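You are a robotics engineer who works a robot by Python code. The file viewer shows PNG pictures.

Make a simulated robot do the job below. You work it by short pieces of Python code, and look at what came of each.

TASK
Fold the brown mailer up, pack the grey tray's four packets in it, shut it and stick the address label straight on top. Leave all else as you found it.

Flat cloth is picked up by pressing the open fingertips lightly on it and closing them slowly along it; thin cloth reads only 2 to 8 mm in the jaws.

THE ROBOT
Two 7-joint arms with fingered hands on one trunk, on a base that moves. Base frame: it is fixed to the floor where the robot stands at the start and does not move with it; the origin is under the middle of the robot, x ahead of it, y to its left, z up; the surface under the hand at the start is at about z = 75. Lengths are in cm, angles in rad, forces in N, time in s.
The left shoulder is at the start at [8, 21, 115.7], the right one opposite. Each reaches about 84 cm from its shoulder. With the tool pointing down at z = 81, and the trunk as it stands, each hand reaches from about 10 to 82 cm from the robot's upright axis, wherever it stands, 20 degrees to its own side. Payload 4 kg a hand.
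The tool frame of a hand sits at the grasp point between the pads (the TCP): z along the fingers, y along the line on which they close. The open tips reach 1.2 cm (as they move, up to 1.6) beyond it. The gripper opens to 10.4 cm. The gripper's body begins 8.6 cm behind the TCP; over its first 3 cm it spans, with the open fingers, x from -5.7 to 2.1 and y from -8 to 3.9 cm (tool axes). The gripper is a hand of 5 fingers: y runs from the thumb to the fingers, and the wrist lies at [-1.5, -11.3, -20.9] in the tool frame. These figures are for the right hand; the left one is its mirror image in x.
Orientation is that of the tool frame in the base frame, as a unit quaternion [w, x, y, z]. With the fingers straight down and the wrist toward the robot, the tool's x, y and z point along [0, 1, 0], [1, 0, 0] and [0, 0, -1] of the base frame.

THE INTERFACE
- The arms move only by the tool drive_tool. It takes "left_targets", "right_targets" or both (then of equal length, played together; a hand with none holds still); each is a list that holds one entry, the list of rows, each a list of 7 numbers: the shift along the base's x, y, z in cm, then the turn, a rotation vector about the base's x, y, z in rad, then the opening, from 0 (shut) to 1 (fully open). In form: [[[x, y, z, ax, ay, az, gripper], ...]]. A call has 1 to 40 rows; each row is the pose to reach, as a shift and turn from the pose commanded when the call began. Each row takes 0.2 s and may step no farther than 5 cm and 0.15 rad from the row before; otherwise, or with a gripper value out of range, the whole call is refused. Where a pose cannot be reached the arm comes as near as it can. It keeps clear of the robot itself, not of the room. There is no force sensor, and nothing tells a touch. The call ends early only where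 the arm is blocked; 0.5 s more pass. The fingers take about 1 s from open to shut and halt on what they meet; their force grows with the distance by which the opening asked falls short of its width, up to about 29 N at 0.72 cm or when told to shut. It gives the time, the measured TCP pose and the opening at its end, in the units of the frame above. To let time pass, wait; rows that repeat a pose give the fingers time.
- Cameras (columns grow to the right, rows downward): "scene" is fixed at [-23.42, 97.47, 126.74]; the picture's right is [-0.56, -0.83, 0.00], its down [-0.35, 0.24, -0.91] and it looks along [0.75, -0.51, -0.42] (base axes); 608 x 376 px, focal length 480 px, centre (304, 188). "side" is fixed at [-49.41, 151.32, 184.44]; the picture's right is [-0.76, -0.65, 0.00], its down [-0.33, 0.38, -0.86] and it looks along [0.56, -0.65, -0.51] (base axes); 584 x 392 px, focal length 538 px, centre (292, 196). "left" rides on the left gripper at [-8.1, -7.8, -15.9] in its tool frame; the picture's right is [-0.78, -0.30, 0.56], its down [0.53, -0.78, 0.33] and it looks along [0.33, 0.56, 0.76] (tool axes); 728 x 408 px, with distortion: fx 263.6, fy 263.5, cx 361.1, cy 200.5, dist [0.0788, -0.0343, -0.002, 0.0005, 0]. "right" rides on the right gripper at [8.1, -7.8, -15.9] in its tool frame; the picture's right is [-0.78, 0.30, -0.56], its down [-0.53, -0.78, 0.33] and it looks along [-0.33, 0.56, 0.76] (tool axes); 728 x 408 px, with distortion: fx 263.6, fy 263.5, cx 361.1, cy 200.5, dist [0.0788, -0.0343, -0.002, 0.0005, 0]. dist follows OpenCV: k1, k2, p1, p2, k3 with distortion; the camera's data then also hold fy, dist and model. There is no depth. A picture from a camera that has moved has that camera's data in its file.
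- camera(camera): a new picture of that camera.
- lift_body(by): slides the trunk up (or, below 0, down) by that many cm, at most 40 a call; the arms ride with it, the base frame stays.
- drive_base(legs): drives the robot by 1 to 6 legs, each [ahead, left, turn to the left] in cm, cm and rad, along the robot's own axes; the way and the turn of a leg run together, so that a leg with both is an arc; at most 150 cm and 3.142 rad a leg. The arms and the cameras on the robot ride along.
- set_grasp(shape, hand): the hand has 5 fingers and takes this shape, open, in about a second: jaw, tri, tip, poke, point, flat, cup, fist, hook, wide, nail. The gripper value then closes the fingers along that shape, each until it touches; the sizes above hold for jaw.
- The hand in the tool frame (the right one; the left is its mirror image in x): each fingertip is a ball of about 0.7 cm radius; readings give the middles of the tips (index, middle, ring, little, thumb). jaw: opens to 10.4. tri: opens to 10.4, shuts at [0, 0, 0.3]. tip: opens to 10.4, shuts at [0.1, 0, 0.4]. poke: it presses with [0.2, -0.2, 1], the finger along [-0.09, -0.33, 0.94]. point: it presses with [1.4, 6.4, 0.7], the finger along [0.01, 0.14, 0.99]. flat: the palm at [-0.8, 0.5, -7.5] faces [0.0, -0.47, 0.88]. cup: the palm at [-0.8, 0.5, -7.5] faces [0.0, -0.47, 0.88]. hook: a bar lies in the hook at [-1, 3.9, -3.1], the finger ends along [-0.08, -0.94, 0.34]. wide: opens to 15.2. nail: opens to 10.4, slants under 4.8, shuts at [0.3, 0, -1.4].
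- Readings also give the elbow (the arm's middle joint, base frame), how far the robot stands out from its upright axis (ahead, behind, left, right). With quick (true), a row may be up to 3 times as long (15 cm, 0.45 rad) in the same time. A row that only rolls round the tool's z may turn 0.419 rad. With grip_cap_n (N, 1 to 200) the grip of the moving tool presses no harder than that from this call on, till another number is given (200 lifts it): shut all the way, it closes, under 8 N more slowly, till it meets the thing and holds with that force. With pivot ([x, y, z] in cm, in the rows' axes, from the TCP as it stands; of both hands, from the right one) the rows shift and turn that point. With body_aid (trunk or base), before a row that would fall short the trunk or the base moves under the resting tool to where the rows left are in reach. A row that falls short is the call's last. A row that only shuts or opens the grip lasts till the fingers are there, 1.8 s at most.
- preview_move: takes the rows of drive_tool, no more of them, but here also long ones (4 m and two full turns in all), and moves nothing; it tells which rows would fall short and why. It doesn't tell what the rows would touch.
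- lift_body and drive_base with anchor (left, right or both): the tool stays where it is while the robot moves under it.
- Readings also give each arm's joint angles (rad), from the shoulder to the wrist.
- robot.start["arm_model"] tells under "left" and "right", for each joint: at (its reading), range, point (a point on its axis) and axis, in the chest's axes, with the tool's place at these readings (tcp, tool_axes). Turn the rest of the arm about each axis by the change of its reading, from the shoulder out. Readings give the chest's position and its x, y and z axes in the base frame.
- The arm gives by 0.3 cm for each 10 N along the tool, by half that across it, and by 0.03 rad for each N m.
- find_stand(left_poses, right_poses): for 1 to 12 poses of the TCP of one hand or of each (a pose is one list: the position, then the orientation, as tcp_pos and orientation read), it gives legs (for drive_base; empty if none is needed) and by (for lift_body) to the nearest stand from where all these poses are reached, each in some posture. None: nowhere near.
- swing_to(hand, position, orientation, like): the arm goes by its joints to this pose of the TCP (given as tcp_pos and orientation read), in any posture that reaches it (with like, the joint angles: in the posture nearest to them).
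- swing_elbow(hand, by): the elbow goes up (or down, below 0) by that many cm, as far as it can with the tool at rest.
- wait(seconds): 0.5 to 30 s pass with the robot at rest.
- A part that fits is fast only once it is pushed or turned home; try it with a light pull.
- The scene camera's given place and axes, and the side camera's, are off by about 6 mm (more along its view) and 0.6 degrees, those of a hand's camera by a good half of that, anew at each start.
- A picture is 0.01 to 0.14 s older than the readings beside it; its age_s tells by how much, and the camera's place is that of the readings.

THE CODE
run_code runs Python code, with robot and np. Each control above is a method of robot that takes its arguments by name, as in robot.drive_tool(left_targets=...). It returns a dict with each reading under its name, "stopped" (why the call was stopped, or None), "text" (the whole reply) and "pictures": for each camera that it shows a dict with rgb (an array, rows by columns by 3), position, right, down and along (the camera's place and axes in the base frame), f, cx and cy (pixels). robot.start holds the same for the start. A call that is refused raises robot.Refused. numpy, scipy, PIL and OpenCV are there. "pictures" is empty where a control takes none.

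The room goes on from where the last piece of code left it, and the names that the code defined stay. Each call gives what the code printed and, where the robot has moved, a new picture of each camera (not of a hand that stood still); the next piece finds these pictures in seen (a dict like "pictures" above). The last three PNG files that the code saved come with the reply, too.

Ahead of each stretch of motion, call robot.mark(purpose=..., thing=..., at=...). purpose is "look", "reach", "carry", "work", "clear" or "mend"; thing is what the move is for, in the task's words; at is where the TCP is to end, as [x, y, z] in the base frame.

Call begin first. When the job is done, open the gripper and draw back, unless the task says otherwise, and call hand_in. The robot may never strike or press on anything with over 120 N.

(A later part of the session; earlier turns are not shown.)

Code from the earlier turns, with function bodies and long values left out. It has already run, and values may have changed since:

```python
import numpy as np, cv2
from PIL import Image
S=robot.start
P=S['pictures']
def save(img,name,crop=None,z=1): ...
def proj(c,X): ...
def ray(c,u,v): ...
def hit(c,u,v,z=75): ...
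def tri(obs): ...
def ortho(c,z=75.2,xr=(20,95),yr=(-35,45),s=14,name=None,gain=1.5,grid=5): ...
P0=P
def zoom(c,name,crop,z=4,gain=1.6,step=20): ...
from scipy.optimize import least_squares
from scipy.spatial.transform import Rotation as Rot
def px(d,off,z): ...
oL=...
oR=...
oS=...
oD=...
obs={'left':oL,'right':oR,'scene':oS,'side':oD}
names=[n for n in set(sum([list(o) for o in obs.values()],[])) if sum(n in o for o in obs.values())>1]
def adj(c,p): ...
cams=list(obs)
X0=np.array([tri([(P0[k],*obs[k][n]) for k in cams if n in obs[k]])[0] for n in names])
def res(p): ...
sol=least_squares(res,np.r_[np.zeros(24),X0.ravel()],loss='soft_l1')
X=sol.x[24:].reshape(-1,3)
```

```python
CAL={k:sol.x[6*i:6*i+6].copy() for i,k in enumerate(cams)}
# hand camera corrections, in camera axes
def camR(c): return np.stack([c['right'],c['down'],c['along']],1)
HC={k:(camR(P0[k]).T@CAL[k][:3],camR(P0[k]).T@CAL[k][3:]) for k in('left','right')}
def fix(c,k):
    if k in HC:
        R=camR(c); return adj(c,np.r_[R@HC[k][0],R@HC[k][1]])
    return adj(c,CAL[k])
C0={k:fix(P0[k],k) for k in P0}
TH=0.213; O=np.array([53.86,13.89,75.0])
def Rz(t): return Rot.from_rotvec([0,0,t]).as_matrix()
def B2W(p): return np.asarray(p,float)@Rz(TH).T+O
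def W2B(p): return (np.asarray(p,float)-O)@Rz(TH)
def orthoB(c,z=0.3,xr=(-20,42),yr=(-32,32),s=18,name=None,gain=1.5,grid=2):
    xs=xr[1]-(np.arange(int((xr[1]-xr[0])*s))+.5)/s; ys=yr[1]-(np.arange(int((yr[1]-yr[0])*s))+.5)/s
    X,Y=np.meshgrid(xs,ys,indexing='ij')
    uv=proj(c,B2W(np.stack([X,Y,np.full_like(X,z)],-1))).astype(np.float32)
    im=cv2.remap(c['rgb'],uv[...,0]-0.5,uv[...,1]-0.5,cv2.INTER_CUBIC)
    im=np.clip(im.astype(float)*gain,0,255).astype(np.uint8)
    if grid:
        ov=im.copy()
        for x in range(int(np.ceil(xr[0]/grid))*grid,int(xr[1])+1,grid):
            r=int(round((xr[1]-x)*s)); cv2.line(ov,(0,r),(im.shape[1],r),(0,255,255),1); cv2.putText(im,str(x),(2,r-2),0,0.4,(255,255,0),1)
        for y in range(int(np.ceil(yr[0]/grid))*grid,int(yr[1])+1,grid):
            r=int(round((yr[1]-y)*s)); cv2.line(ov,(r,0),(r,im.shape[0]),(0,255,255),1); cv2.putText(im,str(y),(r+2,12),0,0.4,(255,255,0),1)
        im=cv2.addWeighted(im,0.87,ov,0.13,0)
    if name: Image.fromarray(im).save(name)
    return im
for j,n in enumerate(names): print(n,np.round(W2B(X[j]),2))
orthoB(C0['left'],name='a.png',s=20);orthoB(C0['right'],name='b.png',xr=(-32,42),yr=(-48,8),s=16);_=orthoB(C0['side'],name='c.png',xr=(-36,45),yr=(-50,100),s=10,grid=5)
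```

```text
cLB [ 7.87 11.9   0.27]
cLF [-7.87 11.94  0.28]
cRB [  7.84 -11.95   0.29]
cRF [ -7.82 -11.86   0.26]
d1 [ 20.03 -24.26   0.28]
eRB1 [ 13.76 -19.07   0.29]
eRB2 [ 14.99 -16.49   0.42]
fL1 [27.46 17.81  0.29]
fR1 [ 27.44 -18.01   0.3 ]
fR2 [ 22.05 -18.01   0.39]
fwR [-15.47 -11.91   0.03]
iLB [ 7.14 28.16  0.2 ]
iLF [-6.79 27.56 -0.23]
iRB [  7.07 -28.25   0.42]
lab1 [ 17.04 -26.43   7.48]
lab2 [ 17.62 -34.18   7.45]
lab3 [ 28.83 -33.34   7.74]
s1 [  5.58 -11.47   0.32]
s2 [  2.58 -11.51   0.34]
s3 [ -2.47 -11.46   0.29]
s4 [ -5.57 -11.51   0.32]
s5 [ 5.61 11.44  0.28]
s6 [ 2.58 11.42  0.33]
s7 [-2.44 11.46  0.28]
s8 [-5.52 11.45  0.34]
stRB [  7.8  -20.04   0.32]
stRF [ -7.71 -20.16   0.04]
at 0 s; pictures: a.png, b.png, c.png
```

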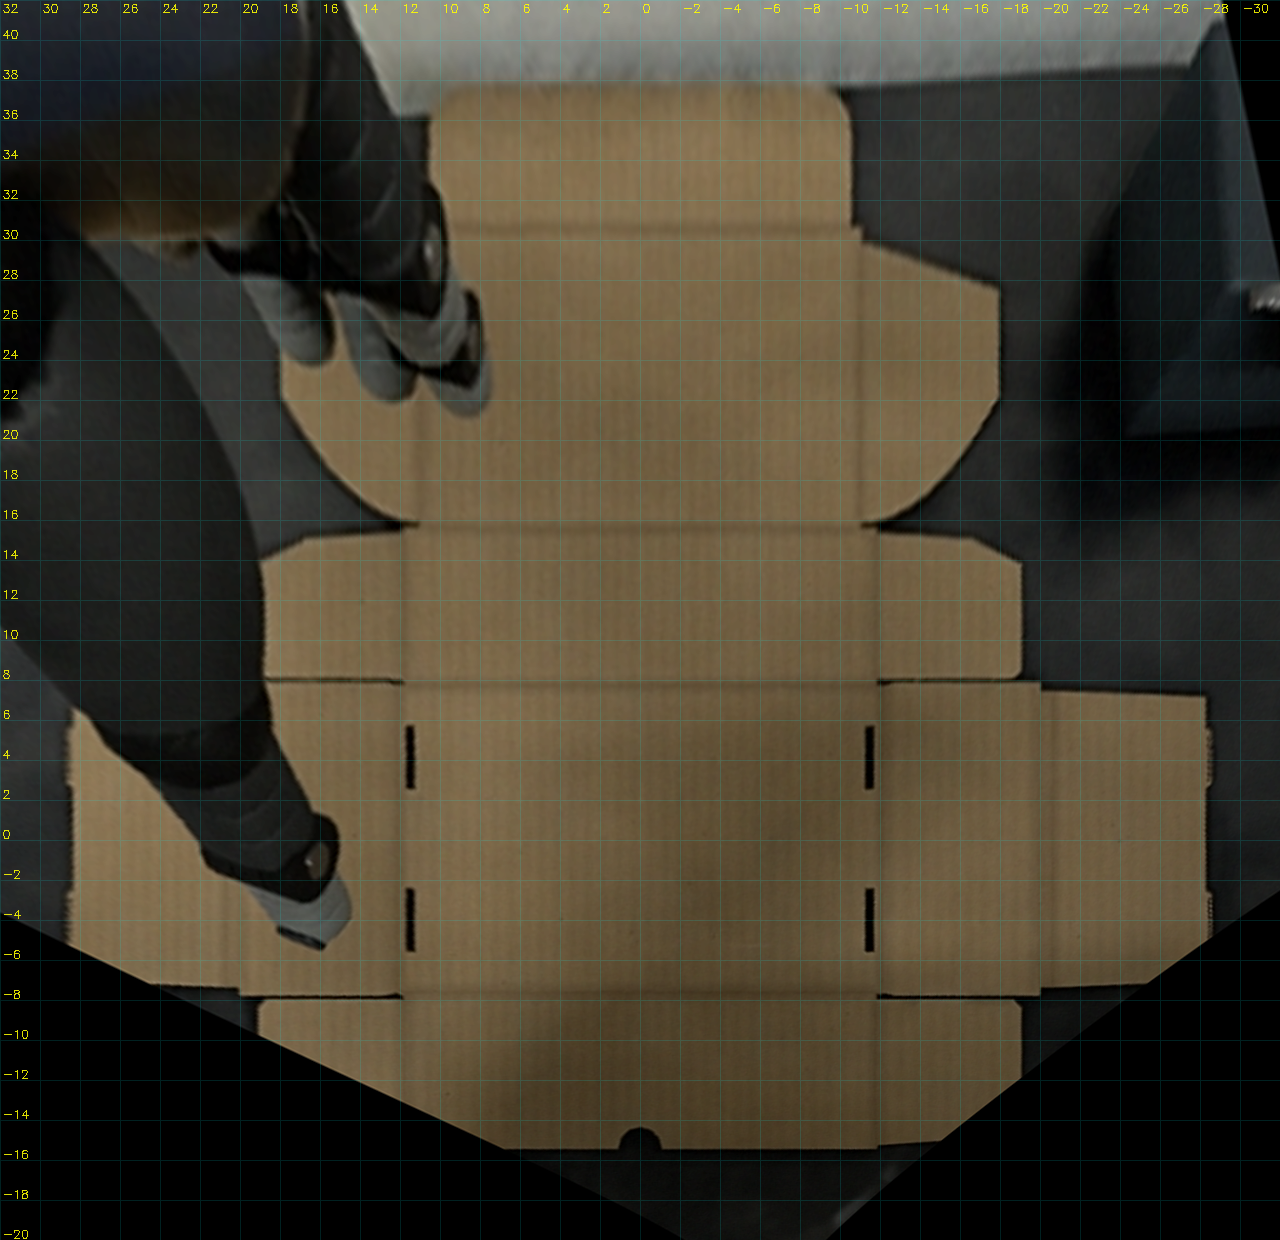

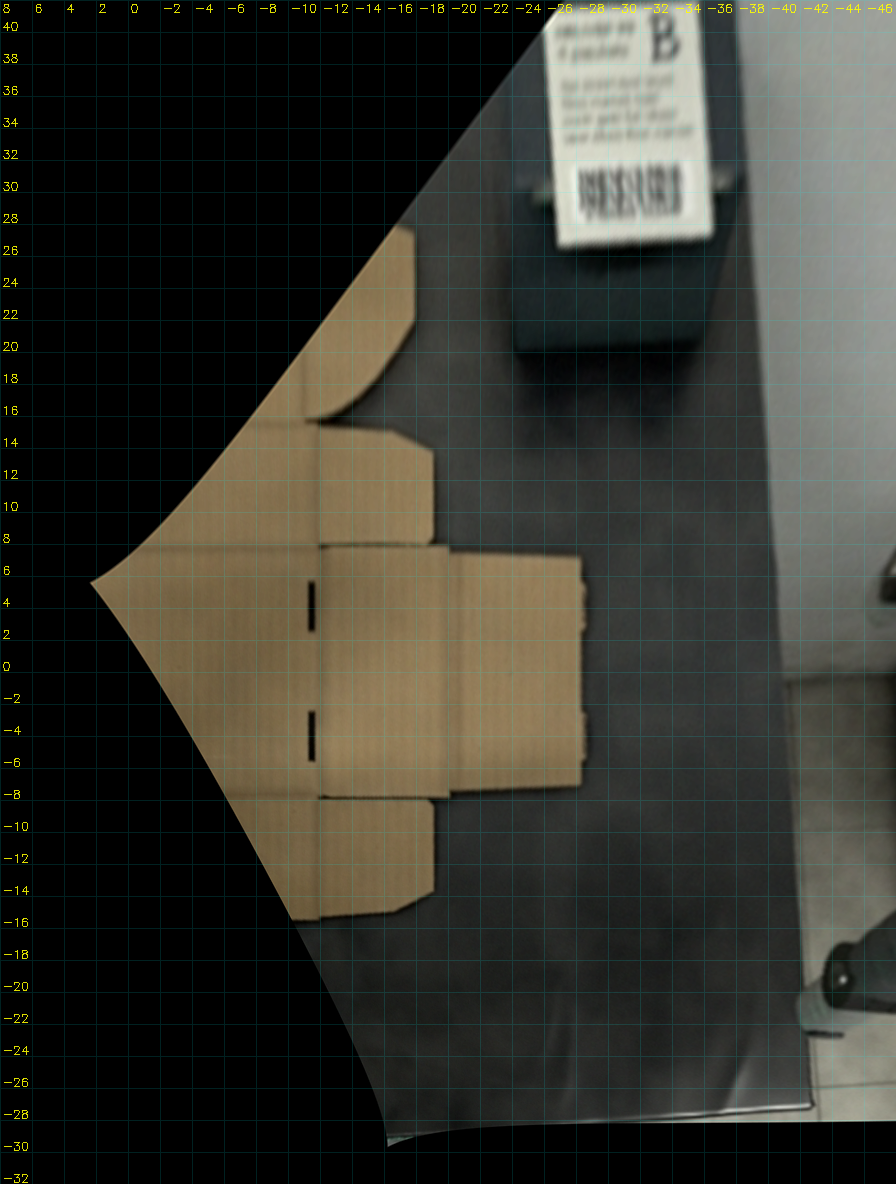

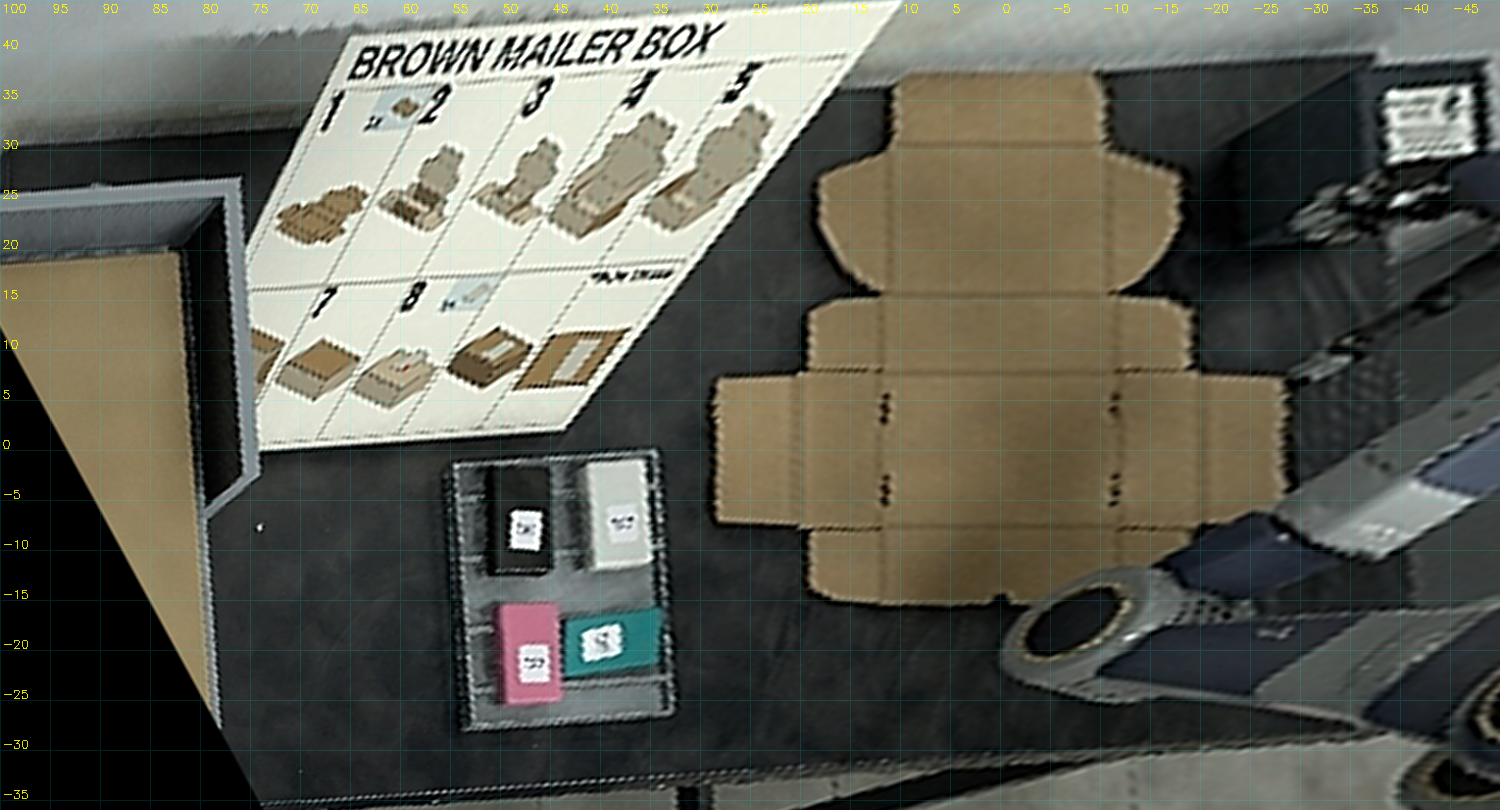

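```python
AM=S['arm_model']
def fk(h,q,full=False):
    m=AM[h]; R=np.eye(3); t=np.zeros(3); pts=[];axs=[]
    for i in range(7):
        p=R@np.array(m['point'][i])+t; a=R@np.array(m['axis'][i]); a/=np.linalg.norm(a)
        pts.append(p);axs.append(a)
        Ri=Rot.from_rotvec(a*(q[i]-m['at'][i])).as_matrix()
        R=Ri@R; t=Ri@(t-p)+p
    P_=R@np.array(m['tcp'])+t; Rt=R@np.array(m['tool_axes']).T
    return (P_,Rt,np.array(pts),np.array(axs)) if full else (P_,Rt)
def ik(h,p,R,q0,it=80):
    q=np.array(q0,float); rg=np.array(AM[h]['range']); lo=rg[:,0]+.03; hi=rg[:,1]-.03
    for k in range(it):
        P_,Rt,pts,axs=fk(h,q,True)
        e=np.r_[p-P_,20*Rot.from_matrix(R@Rt.T).as_rotvec()]
        if np.linalg.norm(e)<0.02: break
        J=np.vstack([np.cross(axs,P_-pts).T,20*axs.T])
        act=np.ones(7,bool)
        for _ in range(3):
            Ja=J*act; dq=Ja.T@np.linalg.solve(Ja@Ja.T+1.0*np.eye(6),e)
            b=((q<=lo+1e-6)&(dq<0))|((q>=hi-1e-6)&(dq>0))
            if not b.any(): break
            act&=~b
        dq*=min(1,0.3/max(1e-9,np.abs(dq).max())); q=np.clip(q+dq,lo,hi)
    return q,np.linalg.norm(e),pts[3]
RD=np.array([[0,1,0],[1,0,0],[0,0,-1.]]).T
def Ry(t): return Rot.from_rotvec([0,t,0]).as_matrix()
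def Rx(t): return Rot.from_rotvec([t,0,0]).as_matrix()
D=np.deg2rad
def ori(yaw=0,pitch=0,roll=0):
    # box frame; pitch>0: fingers point forward (along the hand's heading); roll>0: fingers point to the heading's left
    return Rz(D(yaw))@Ry(-D(pitch))@Rx(D(roll))@RD
for dist in (55,45,38):
  for lift in (5,15,25):
    ch=np.array([-dist,0,40.7+lift]); out=[]
    for nm,h,p,R in [('front','right',(-15,-3,1),ori(0,30)),('frontEnd','right',(-3,-3,6),ori(0,0)),('floor','left',(2,6,1),ori(-20,0)),('side','right',(0,-28,1),ori(90,30)),('sideTop','right',(0,-10,8),ori(90,0)),('sideIn','right',(0,-12,3),ori(90,0)),('lidflap','left',(23,18,1),ori(-70,30)),('ear','left',(15,17,1),ori(0,-20)),('label','right',(18,-30,7.5),ori(0,80))]:
        q,e,el=ik(h,np.array(p)-ch,R,AM[h]['at'],150)
        out.append(f"{nm}:{e:.1f}/el{el[2]+ch[2]:.0f}")
    print(dist,lift,' '.join(out))
```

```text
55 5 front:0.0/el18 frontEnd:0.0/el17 floor:0.0/el18 side:3.0/el28 sideTop:0.0/el23 sideIn:0.0/el22 lidflap:9.8/el30 ear:1.9/el32 label:2.5/el23
55 15 front:0.0/el27 frontEnd:0.0/el26 floor:0.0/el28 side:6.6/el35 sideTop:0.0/el32 sideIn:0.0/el34 lidflap:13.6/el37 ear:5.1/el38 label:7.7/el33
55 25 front:0.0/el36 frontEnd:0.0/el37 floor:0.0/el41 side:10.9/el43 sideTop:0.9/el45 sideIn:3.2/el44 lidflap:18.6/el44 ear:9.7/el45 label:13.4/el42
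45 5 front:0.0/el23 frontEnd:0.0/el16 floor:0.0/el16 side:0.0/el22 sideTop:0.0/el18 sideIn:0.0/el17 lidflap:3.9/el28 ear:0.0/el22 label:7.9/el18
45 15 front:0.0/el30 frontEnd:0.0/el26 floor:0.0/el26 side:2.4/el34 sideTop:0.0/el27 sideIn:0.0/el27 lidflap:7.7/el35 ear:0.0/el33 label:9.9/el27
45 25 front:0.0/el42 frontEnd:0.0/el36 floor:0.0/el36 side:7.0/el41 sideTop:0.0/el37 sideIn:0.0/el38 lidflap:12.6/el43 ear:3.3/el44 label:16.0/el37
38 5 front:0.0/el27 frontEnd:0.0/el16 floor:0.0/el16 side:0.0/el19 sideTop:0.0/el16 sideIn:0.0/el16 lidflap:0.1/el27 ear:0.0/el18 label:0.3/el18
38 15 front:0.0/el41 frontEnd:0.0/el27 floor:0.0/el26 side:0.0/el32 sideTop:0.0/el26 sideIn:0.0/el26 lidflap:4.1/el34 ear:0.0/el28 label:6.4/el27
38 25 front:0.0/el43 frontEnd:0.0/el36 floor:0.0/el36 side:4.6/el41 sideTop:0.0/el36 sideIn:0.0/el36 lidflap:9.0/el42 ear:0.0/el40 label:11.6/el36
at 0 s; pictures: none, as the robot has not moved
```

```python
zoom(P['left'],'a.png',(240,130,440,380),5,gain=2.2)
zoom(P['right'],'b.png',(300,130,500,380),5,gain=2.2)
_=zoom(P['scene'],'c.png',(370,0,608,210),5,gain=2)
```

```text
at 0 s; pictures: a.png, b.png, c.png
```

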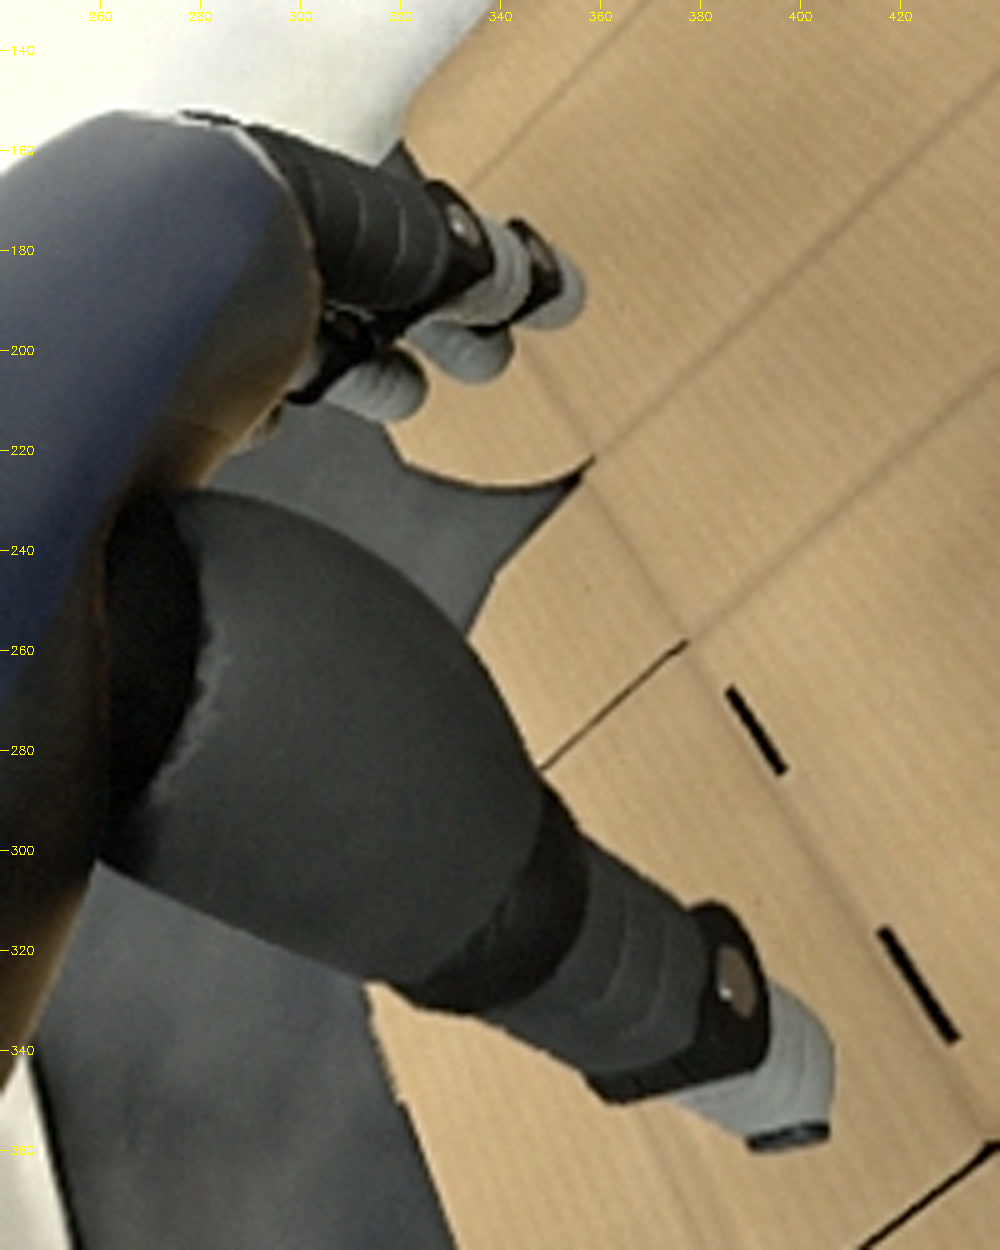

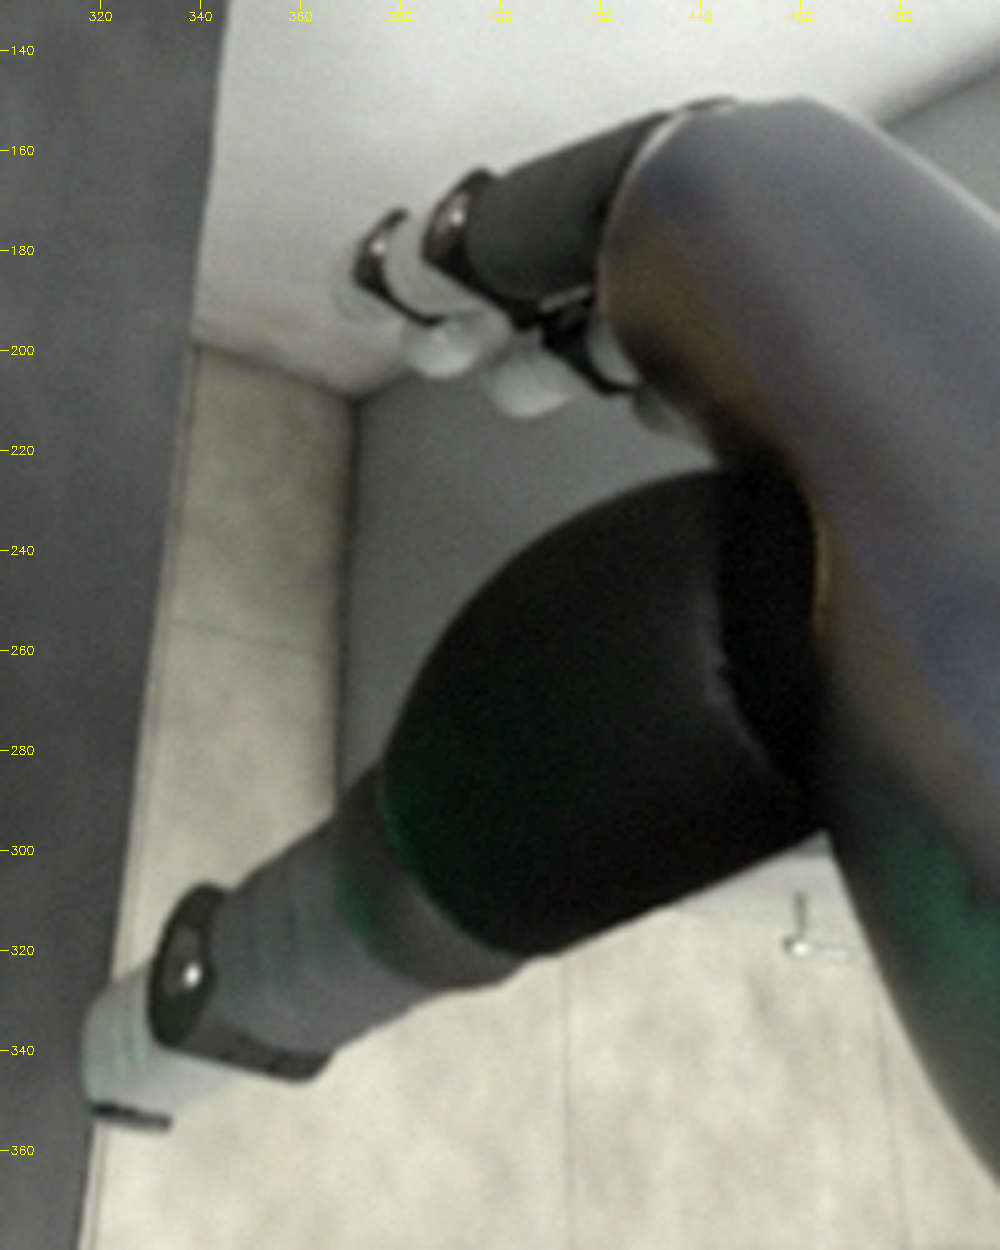

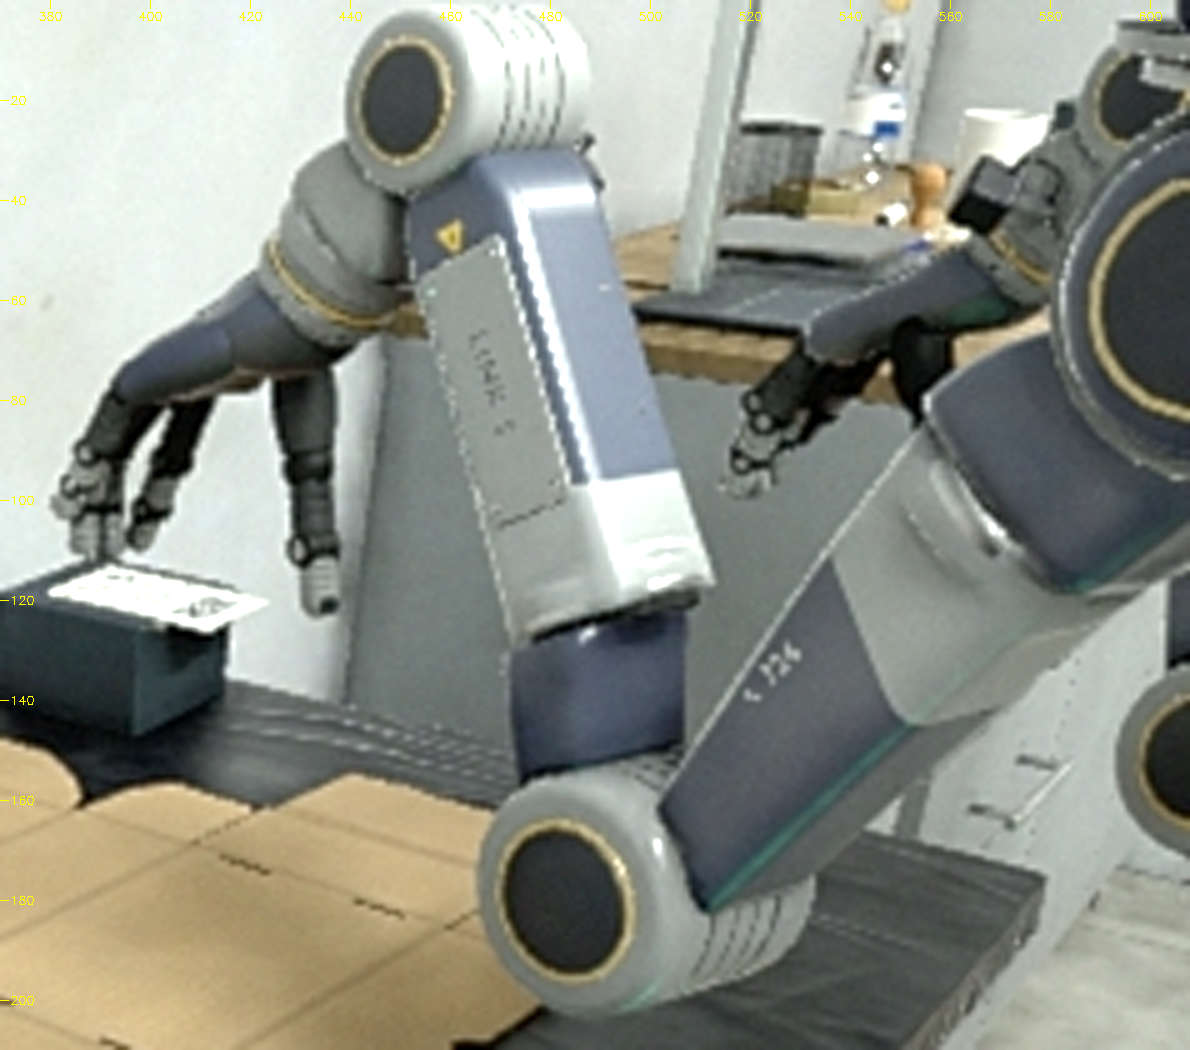

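```python
zoom(P['side'],'a.png',(320,180,584,392),5,gain=2.2)
zoom(P['scene'],'b.png',(400,160,608,376),5,gain=2.2)
c=C0['side']
print('leg foot',W2B(hit(c,393,323,0)))
for uv in [(380,345),(403,320),(453,315),(385,375),(500,335)]:
    print(uv,[np.round(hit(c,*uv,z),0) for z in (15,25)])
print(W2B([-0.13,0.32,75]))
```

```text
leg foot [-23.33170904 -35.99152479 -75.        ]
(380, 345) [array([29.,  3., 15.]), array([24., 12., 25.])]
(403, 320) [array([ 29., -16.,  15.]), array([24., -6., 25.])]
(453, 315) [array([ 14., -34.,  15.]), array([ 10., -23.,  25.])]
(385, 375) [array([19., 15., 15.]), array([15., 23., 25.])]
(500, 335) [array([ -7., -36.,  15.]), array([-10., -25.,  25.])]
[-55.63849096  -1.85022262   0.        ]
at 0 s; pictures: a.png, b.png
```

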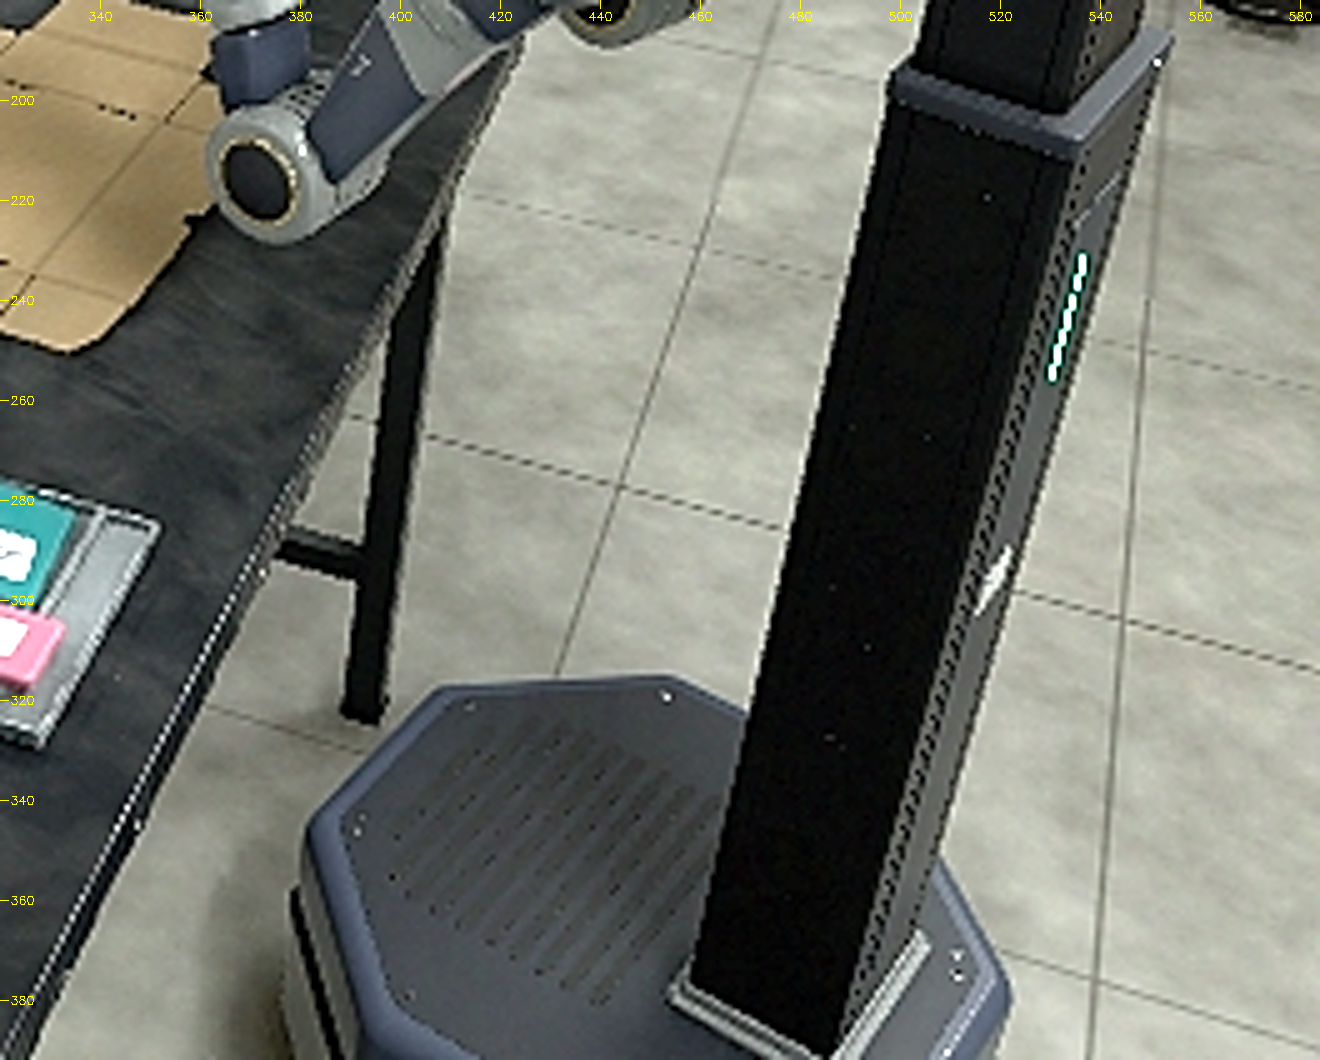

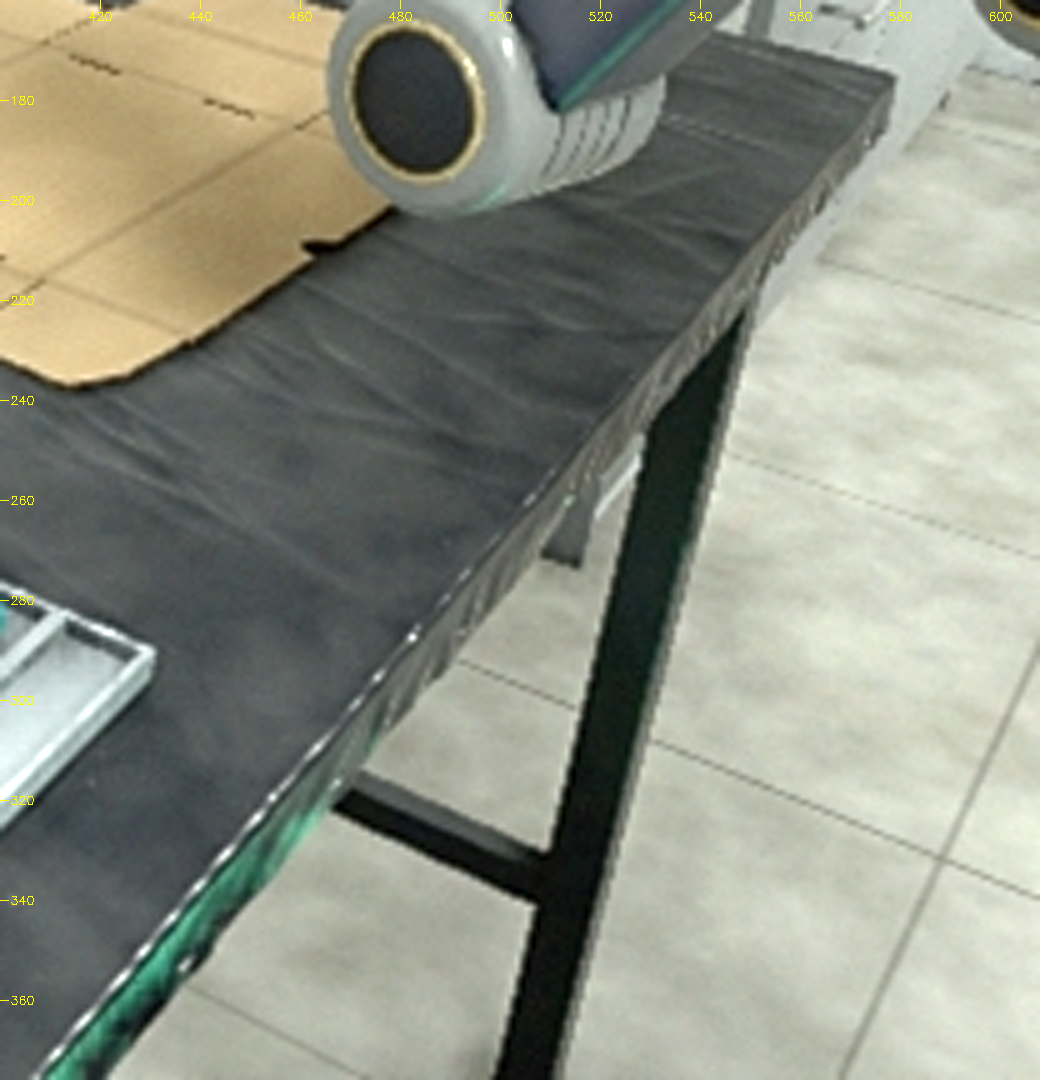

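```python
from scipy.spatial.transform import Slerp
def q2R(q): return Rot.from_quat([q[1],q[2],q[3],q[0]]).as_matrix()
def R2q(R): q=Rot.from_matrix(R).as_quat(); return [q[3],q[0],q[1],q[2]]
ST=dict(S); CMD={}
def meas(h): return np.array(ST[h+'_tcp_pos'],float),q2R(ST[h+'_orientation'])
def measB(h): p,R=meas(h); return W2B(p),Rz(-TH)@R
def sync(h,g=None):
    p,R=meas(h); CMD[h]=[p,R,CMD[h][2] if g is None else g]
sync('left',1.0);sync('right',1.0)
def upd(r):
    for k,v in r.items():
        if k!='pictures': ST[k]=v
    if r.get('stopped'): print('STOPPED:',r['stopped'])
    return r
def cmdB(h): return W2B(CMD[h][0]),Rz(-TH)@CMD[h][1],CMD[h][2]
def tipsB(h):
    p,R=measB(h); return p+np.array(ST[h+'_fingertips'])@R.T
def show(hs=('left','right')):
    for h in hs:
        p,R=measB(h); pc,Rc,g=cmdB(h)
        print(h,ST[h+'_shape'],'tcpB',np.round(p,2),'err',np.round(p-pc,2),'rot err',np.round(Rot.from_matrix(R@Rc.T).as_rotvec(),3),'w',ST[h+'_gripper_width'])
        print('   tips tool',ST[h+'_fingertips']); print('   tips B',np.round(tipsB(h),2).tolist())
        print('   q',ST[h+'_joint angles'],'elbowB',np.round(W2B(ST[h+'_elbow']),1))
    print('base',np.round(W2B(list(ST['robot x, y, heading'][:2])+[75])[:2],1),round(ST['robot x, y, heading'][2]-TH,3),'chest z',ST['chest position'][2],'t',ST['clock'])
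def mark(purpose,thing,pB): robot.mark(purpose=purpose,thing=thing,at=[round(float(v),1) for v in B2W(pB)])
mark('reach','brown mailer',(8,18,28))
upd(robot.lift_body(by=6))
tgt=B2W([-42,0,0]); x,y,hd=ST['robot x, y, heading']; d=Rz(-hd)@(tgt-[x,y,75])
dth=TH-hd
# an arc: the way is given along the robot's turning axes
v=Rz(-dth/2)@d*( (dth/2)/np.sin(dth/2))
print(d,v)
r=upd(robot.drive_base(legs=[[float(v[0]),float(v[1]),float(dth)]]))
sync('left');sync('right');show(); print(r['text'])
```

```text
[12.94383736  4.6785504   0.        ] [13.39124836  3.28896777  0.        ]
left jaw tcpB [ 8.99 17.58 27.85] err [0. 0. 0.] rot err [0. 0. 0.] w 10.37
   tips tool [[-0.58, 5.82, 0.3], [1.16, 5.86, 0.34], [2.83, 6.02, 0.0], [4.26, 5.66, -1.93], [-0.01, -5.9, 0.17]]
   tips B [[14.81, 16.99, 27.54], [14.85, 18.73, 27.5], [15.01, 20.4, 27.84], [14.65, 21.84, 29.77], [3.09, 17.57, 27.69]]
   q [-0.035, 0.681, -0.012, 1.916, -0.023, -1.95, 0.033] elbowB [-16.4  20.2  22.3]
right jaw tcpB [  4.32 -23.38  25.93] err [0. 0. 0.] rot err [0. 0. 0.] w 10.35
   tips tool [[0.68, 5.74, 0.21], [-1.16, 5.92, 0.4], [-2.82, 5.97, 0.05], [-4.31, 5.71, -1.95], [0.02, -5.91, 0.17]]
   tips B [[10.07, -22.71, 25.71], [10.24, -24.55, 25.52], [10.29, -26.21, 25.87], [10.03, -27.71, 27.87], [-1.59, -23.35, 25.77]]
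   q [-0.051, 0.548, 0.208, 2.084, -0.01, -1.983, -0.171] elbowB [-19.6 -20.   20.1]
base [-42.2  -0.1] -0.004 chest z 121.68 t 3.3
clock: 3.3
left_tcp_pos: [58.93, 32.97, 102.85]
left_orientation: [0.0, 0.628, 0.778, -0.001]
left_gripper_width: 10.37
left_shape: jaw
left_fingertips: [[-0.58, 5.82, 0.3], [1.16, 5.86, 0.34], [2.83, 6.02, 0.0], [4.26, 5.66, -1.93], [-0.01, -5.9, 0.17]]
left_joint angles: [-0.035, 0.681, -0.012, 1.916, -0.023, -1.95, 0.033]
left_elbow: [33.55, 30.14, 97.33]
right_tcp_pos: [63.03, -8.05, 100.93]
right_orientation: [-0.001, 0.629, 0.778, 0.0]
right_gripper_width: 10.35
right_shape: jaw
right_fingertips: [[0.68, 5.74, 0.21], [-1.16, 5.92, 0.4], [-2.82, 5.97, 0.05], [-4.31, 5.71, -1.95], [0.02, -5.91, 0.17]]
right_joint angles: [-0.051, 0.548, 0.208, 2.084, -0.01, -1.983, -0.171]
right_elbow: [38.95, -9.78, 95.11]
trunk travel left (down, up): [-59.2, 24.8]
robot x, y, heading: [12.61, 4.88, 0.209]
stands out: [58.4, 27.0, 27.7, 29.2]
chest position: [13.48, 4.81, 121.68]
chest axes: [[0.9778, 0.2097, -0.0025], [-0.2097, 0.9778, 0.0001], [0.0025, 0.0005, 1.0]]
at 3 s; pictures: scene, right, left, side
```

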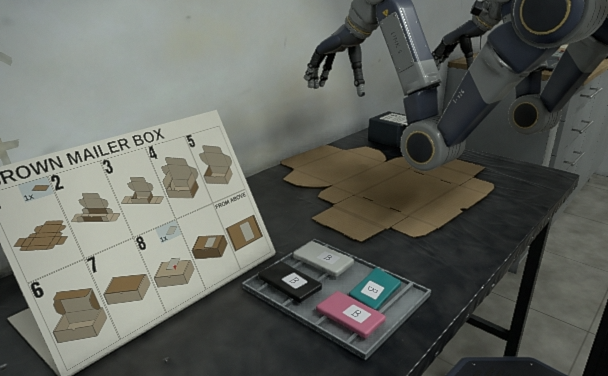

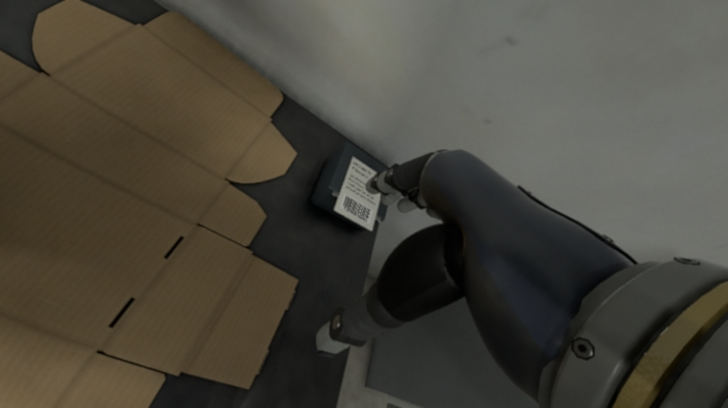

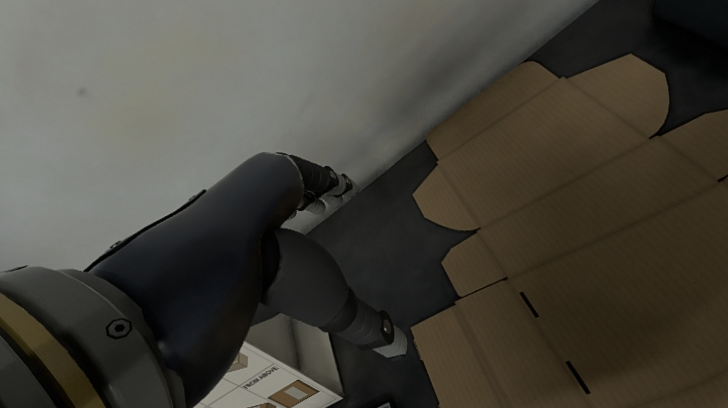

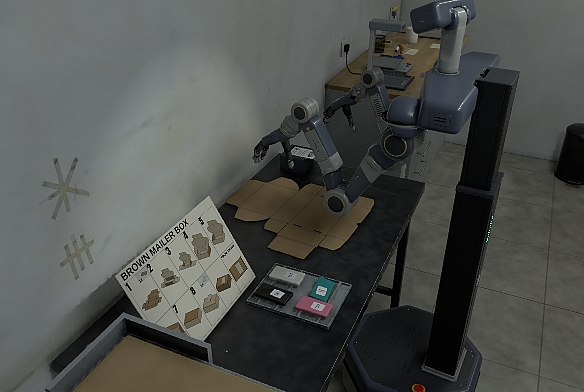

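```python
HIST={}
def grab(tag=None,ks=('scene','side','left','right')):
    out={}
    for k in ks:
        r=robot.camera(camera=k); out[k]=fix(r['pictures'][k],k)
    if tag: HIST[tag]=out
    return out
C=grab('stand')
# ---- box model (box frame), angles in degrees
def T(R=np.eye(3),t=(0,0,0)): M=np.eye(4); M[:3,:3]=R; M[:3,3]=t; return M
def hinge(p,axis,a):
    R=Rot.from_rotvec(np.array(axis,float)*D(a)).as_matrix(); p=np.array(p,float); return T(R,p-R@p)
ZT=0.3; ZH=0.15
def panels(A):
    g=lambda k:A.get(k,0); out={}
    B=T(Rz(D(g('yaw'))),(g('dx'),g('dy'),g('dz')))@T(Ry(D(g('tp')))@Rx(D(g('tr'))))
    def add(n,M,pts): 
        p=np.array([[x,y,ZT,1] for x,y in pts]); out[n]=((B@M@p.T).T[:,:3],B@M)
    add('floor',np.eye(4),[(-7.65,-12.15),(7.7,-12.15),(7.7,12.15),(-7.65,12.15)])
    F=hinge((-7.65,0,ZH),(0,1,0),g('F')); K=hinge((7.7,0,ZH),(0,-1,0),g('K'))
    add('F',F,[(-7.65,-11.9),(-15.4,-11.9),(-15.4,-1.05),(-14.7,-.75),(-14.4,0),(-14.7,.75),(-15.4,1.05),(-15.4,11.9),(-7.65,11.9)])
    add('K',K,[(7.7,-11.9),(15.7,-11.9),(15.7,11.9),(7.7,11.9)])
    Ld=K@hinge((15.7,0,ZH),(0,-1,0),g('lid'))
    add('lid',Ld,[(15.7,-11.1),(30.55,-11.1),(30.55,11.1),(15.7,11.1)])
    add('tuck',Ld@hinge((30.55,0,ZH),(0,-1,0),g('tuck')),[(30.55,-10.6),(36,-10.55),(37.2,-10.1),(37.7,-9),(37.7,9),(37.2,10.1),(36,10.55),(30.55,10.6)])
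    for s,n in((1,'L'),(-1,'R')):
        ax=(s,0,0); m=lambda pts:[(x,s*y) for x,y in pts]
        add('eF'+n,F@hinge((0,s*11.9,ZH),ax,g('eF'+n)),m([(-8,11.9),(-8,18.7),(-8.4,19.05),(-13.7,19.05),(-14.95,16.6),(-15.25,11.9)]))
        add('eK'+n,K@hinge((0,s*11.9,ZH),ax,g('eK'+n)),m([(8.05,11.9),(8.05,18.7),(8.4,19.05),(13.8,19.05),(15.05,16.6),(15.4,11.9)]))
        add('fl'+n,Ld@hinge((0,s*11.1,ZH),ax,g('fl'+n)),m([(15.8,11.1),(16.1,12.6),(17,14.1),(18.4,15.5),(20.1,16.8),(22.1,18),(27.5,18),(29.9,11.1)]))
        Sd=hinge((0,s*12.15,ZH),ax,g('S'+n))
        add('S'+n,Sd,m([(-7.75,12.15),(-7.75,20.0),(7.8,20.0),(7.8,12.15)]))
        Rg=Sd@hinge((0,s*20.0,ZH),ax,g('I'+n)/2)
        In=Rg@hinge((0,s*20.75,ZH),ax,g('I'+n)/2)
        add('r'+n,Rg,m([(-7.4,20),(-7.4,20.75),(7.4,20.75),(7.4,20)]))
        add('I'+n,In,m([(-7.4,20.75),(-7.1,28.3),(-5.5,28.3),(-5.4,28.6),(-2.7,28.6),(-2.6,28.3),(2.6,28.3),(2.7,28.6),(5.4,28.6),(5.5,28.3),(7.1,28.3),(7.4,20.75)]))
    return out
def overlay(c,A,crop=None,z=2,gain=1.6,name=None,pts=None,only=None,step=20):
    H,W=c['rgb'].shape[:2]
    if crop is None: crop=(0,0,W,H)
    im=zoom(c,None,crop,z,gain,step); ov=im.copy()
    f=lambda uv:((uv-crop[:2])*z)
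    if A is not None:
      for n,(p,M) in panels(A).items():
        if only and n not in only: continue
        for a,b in zip(p,np.roll(p,-1,0)):
            uv=proj(c,B2W(np.linspace(a,b,8)))
            if (uv<-5000).any(): continue
            cv2.polylines(ov,[np.round(f(uv)*8-4).astype(np.int32)],False,(0,255,255),1,cv2.LINE_AA,3)
    im=cv2.addWeighted(im,0.45,ov,0.55,0)
    if pts is not None:
        for p in pts:
            uv=proj(c,B2W(p))
            if uv[0]>-5000: cv2.circle(im,tuple(int(v) for v in np.round(f(uv))),3,(255,0,0),-1)
    if name: Image.fromarray(im).save(name)
    return im
# ---- paths
def resample(wps,vmax=3.5,wmax=0.12,gmax=0.2,n=None,blend=True):
    # wps: list of (pB,R,g); returns a function of s in 0..1 and the number of rows it needs
    Pp=np.array([w[0] for w in wps],float); Rs=Rot.from_matrix(np.array([w[1] for w in wps])); G=np.array([w[2] for w in wps],float)
    d=np.maximum.reduce([np.linalg.norm(np.diff(Pp,axis=0),axis=1)/vmax,(Rs[1:]*Rs[:-1].inv()).magnitude()/wmax,np.abs(np.diff(G))/gmax,np.full(len(wps)-1,1e-3)])
    t=np.r_[0,np.cumsum(d)]; sl=Slerp(t,Rs); Tt=t[-1]
    def f(s):
        u=np.clip(s,0,1)*Tt
        w=min(1.0,u,Tt-u) if blend else 0
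        us=np.clip(u+w*np.linspace(-1,1,7),0,Tt)
        p=np.array([np.interp(us,t,Pp[:,i]).mean() for i in range(3)])
        return p,sl(us).mean().as_matrix(),float(np.interp(u,t,G))
    return f,Tt
def ease(N):
    if N<5: return np.arange(1,N+1)/N
    v=np.ones(N); v[0]=v[-1]=0.5
    return np.cumsum(v)/v.sum()
def rows_of(h,poses):
    p0,R0,_=CMD[h]
    return [[*map(float,B2W(p)-p0),*map(float,Rot.from_matrix(Rz(TH)@R@R0.T).as_rotvec()),float(np.clip(g,0,1))] for p,R,g in poses]
def plan(left=None,right=None,**kw):
    fs={h:resample([cmdB(h)]+list(w),**kw) for h,w in(('left',left),('right',right)) if w is not None}
    Tm=max(t for f,t in fs.values()); N=max(1,int(np.ceil(Tm)))
    if N>=4: N+=1
    return {h:[f(s) for s in ease(N)] for h,(f,t) in fs.items()}
def preview(pl):
    r=robot.preview_move(**{h+'_targets':[rows_of(h,ps[:40])] for h,ps in pl.items()}); print(r['text']); return r
LOG=[]
def run(pl,**kw):
    N=len(next(iter(pl.values())))
    for i in range(0,N,40):
        r=upd(robot.drive_tool(**{h+'_targets':[rows_of(h,ps[i:i+40])] for h,ps in pl.items()},**kw))
        LOG.append(r['text'])
        for h,ps in pl.items():
            p,R,g=ps[i:i+40][-1]; CMD[h]=[B2W(p),Rz(TH)@R,g]
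        if r.get('stopped'):
            print(r['text'][:600])
            for h in pl: sync(h)
            break
    return r
def go(left=None,right=None,cap=None,**kw):
    return run(plan(left,right,**kw),**({'grip_cap_n':cap} if cap else {}))
A={}
overlay(C['left'],A,(380,20,728,408),3,name='a.png',gain=2);overlay(C['right'],A,(0,0,400,408),3,name='b.png');_=overlay(C['scene'],A,(270,100,510,250),5,name='c.png')
```

```text
at 3 s; pictures: a.png, b.png, c.png
```

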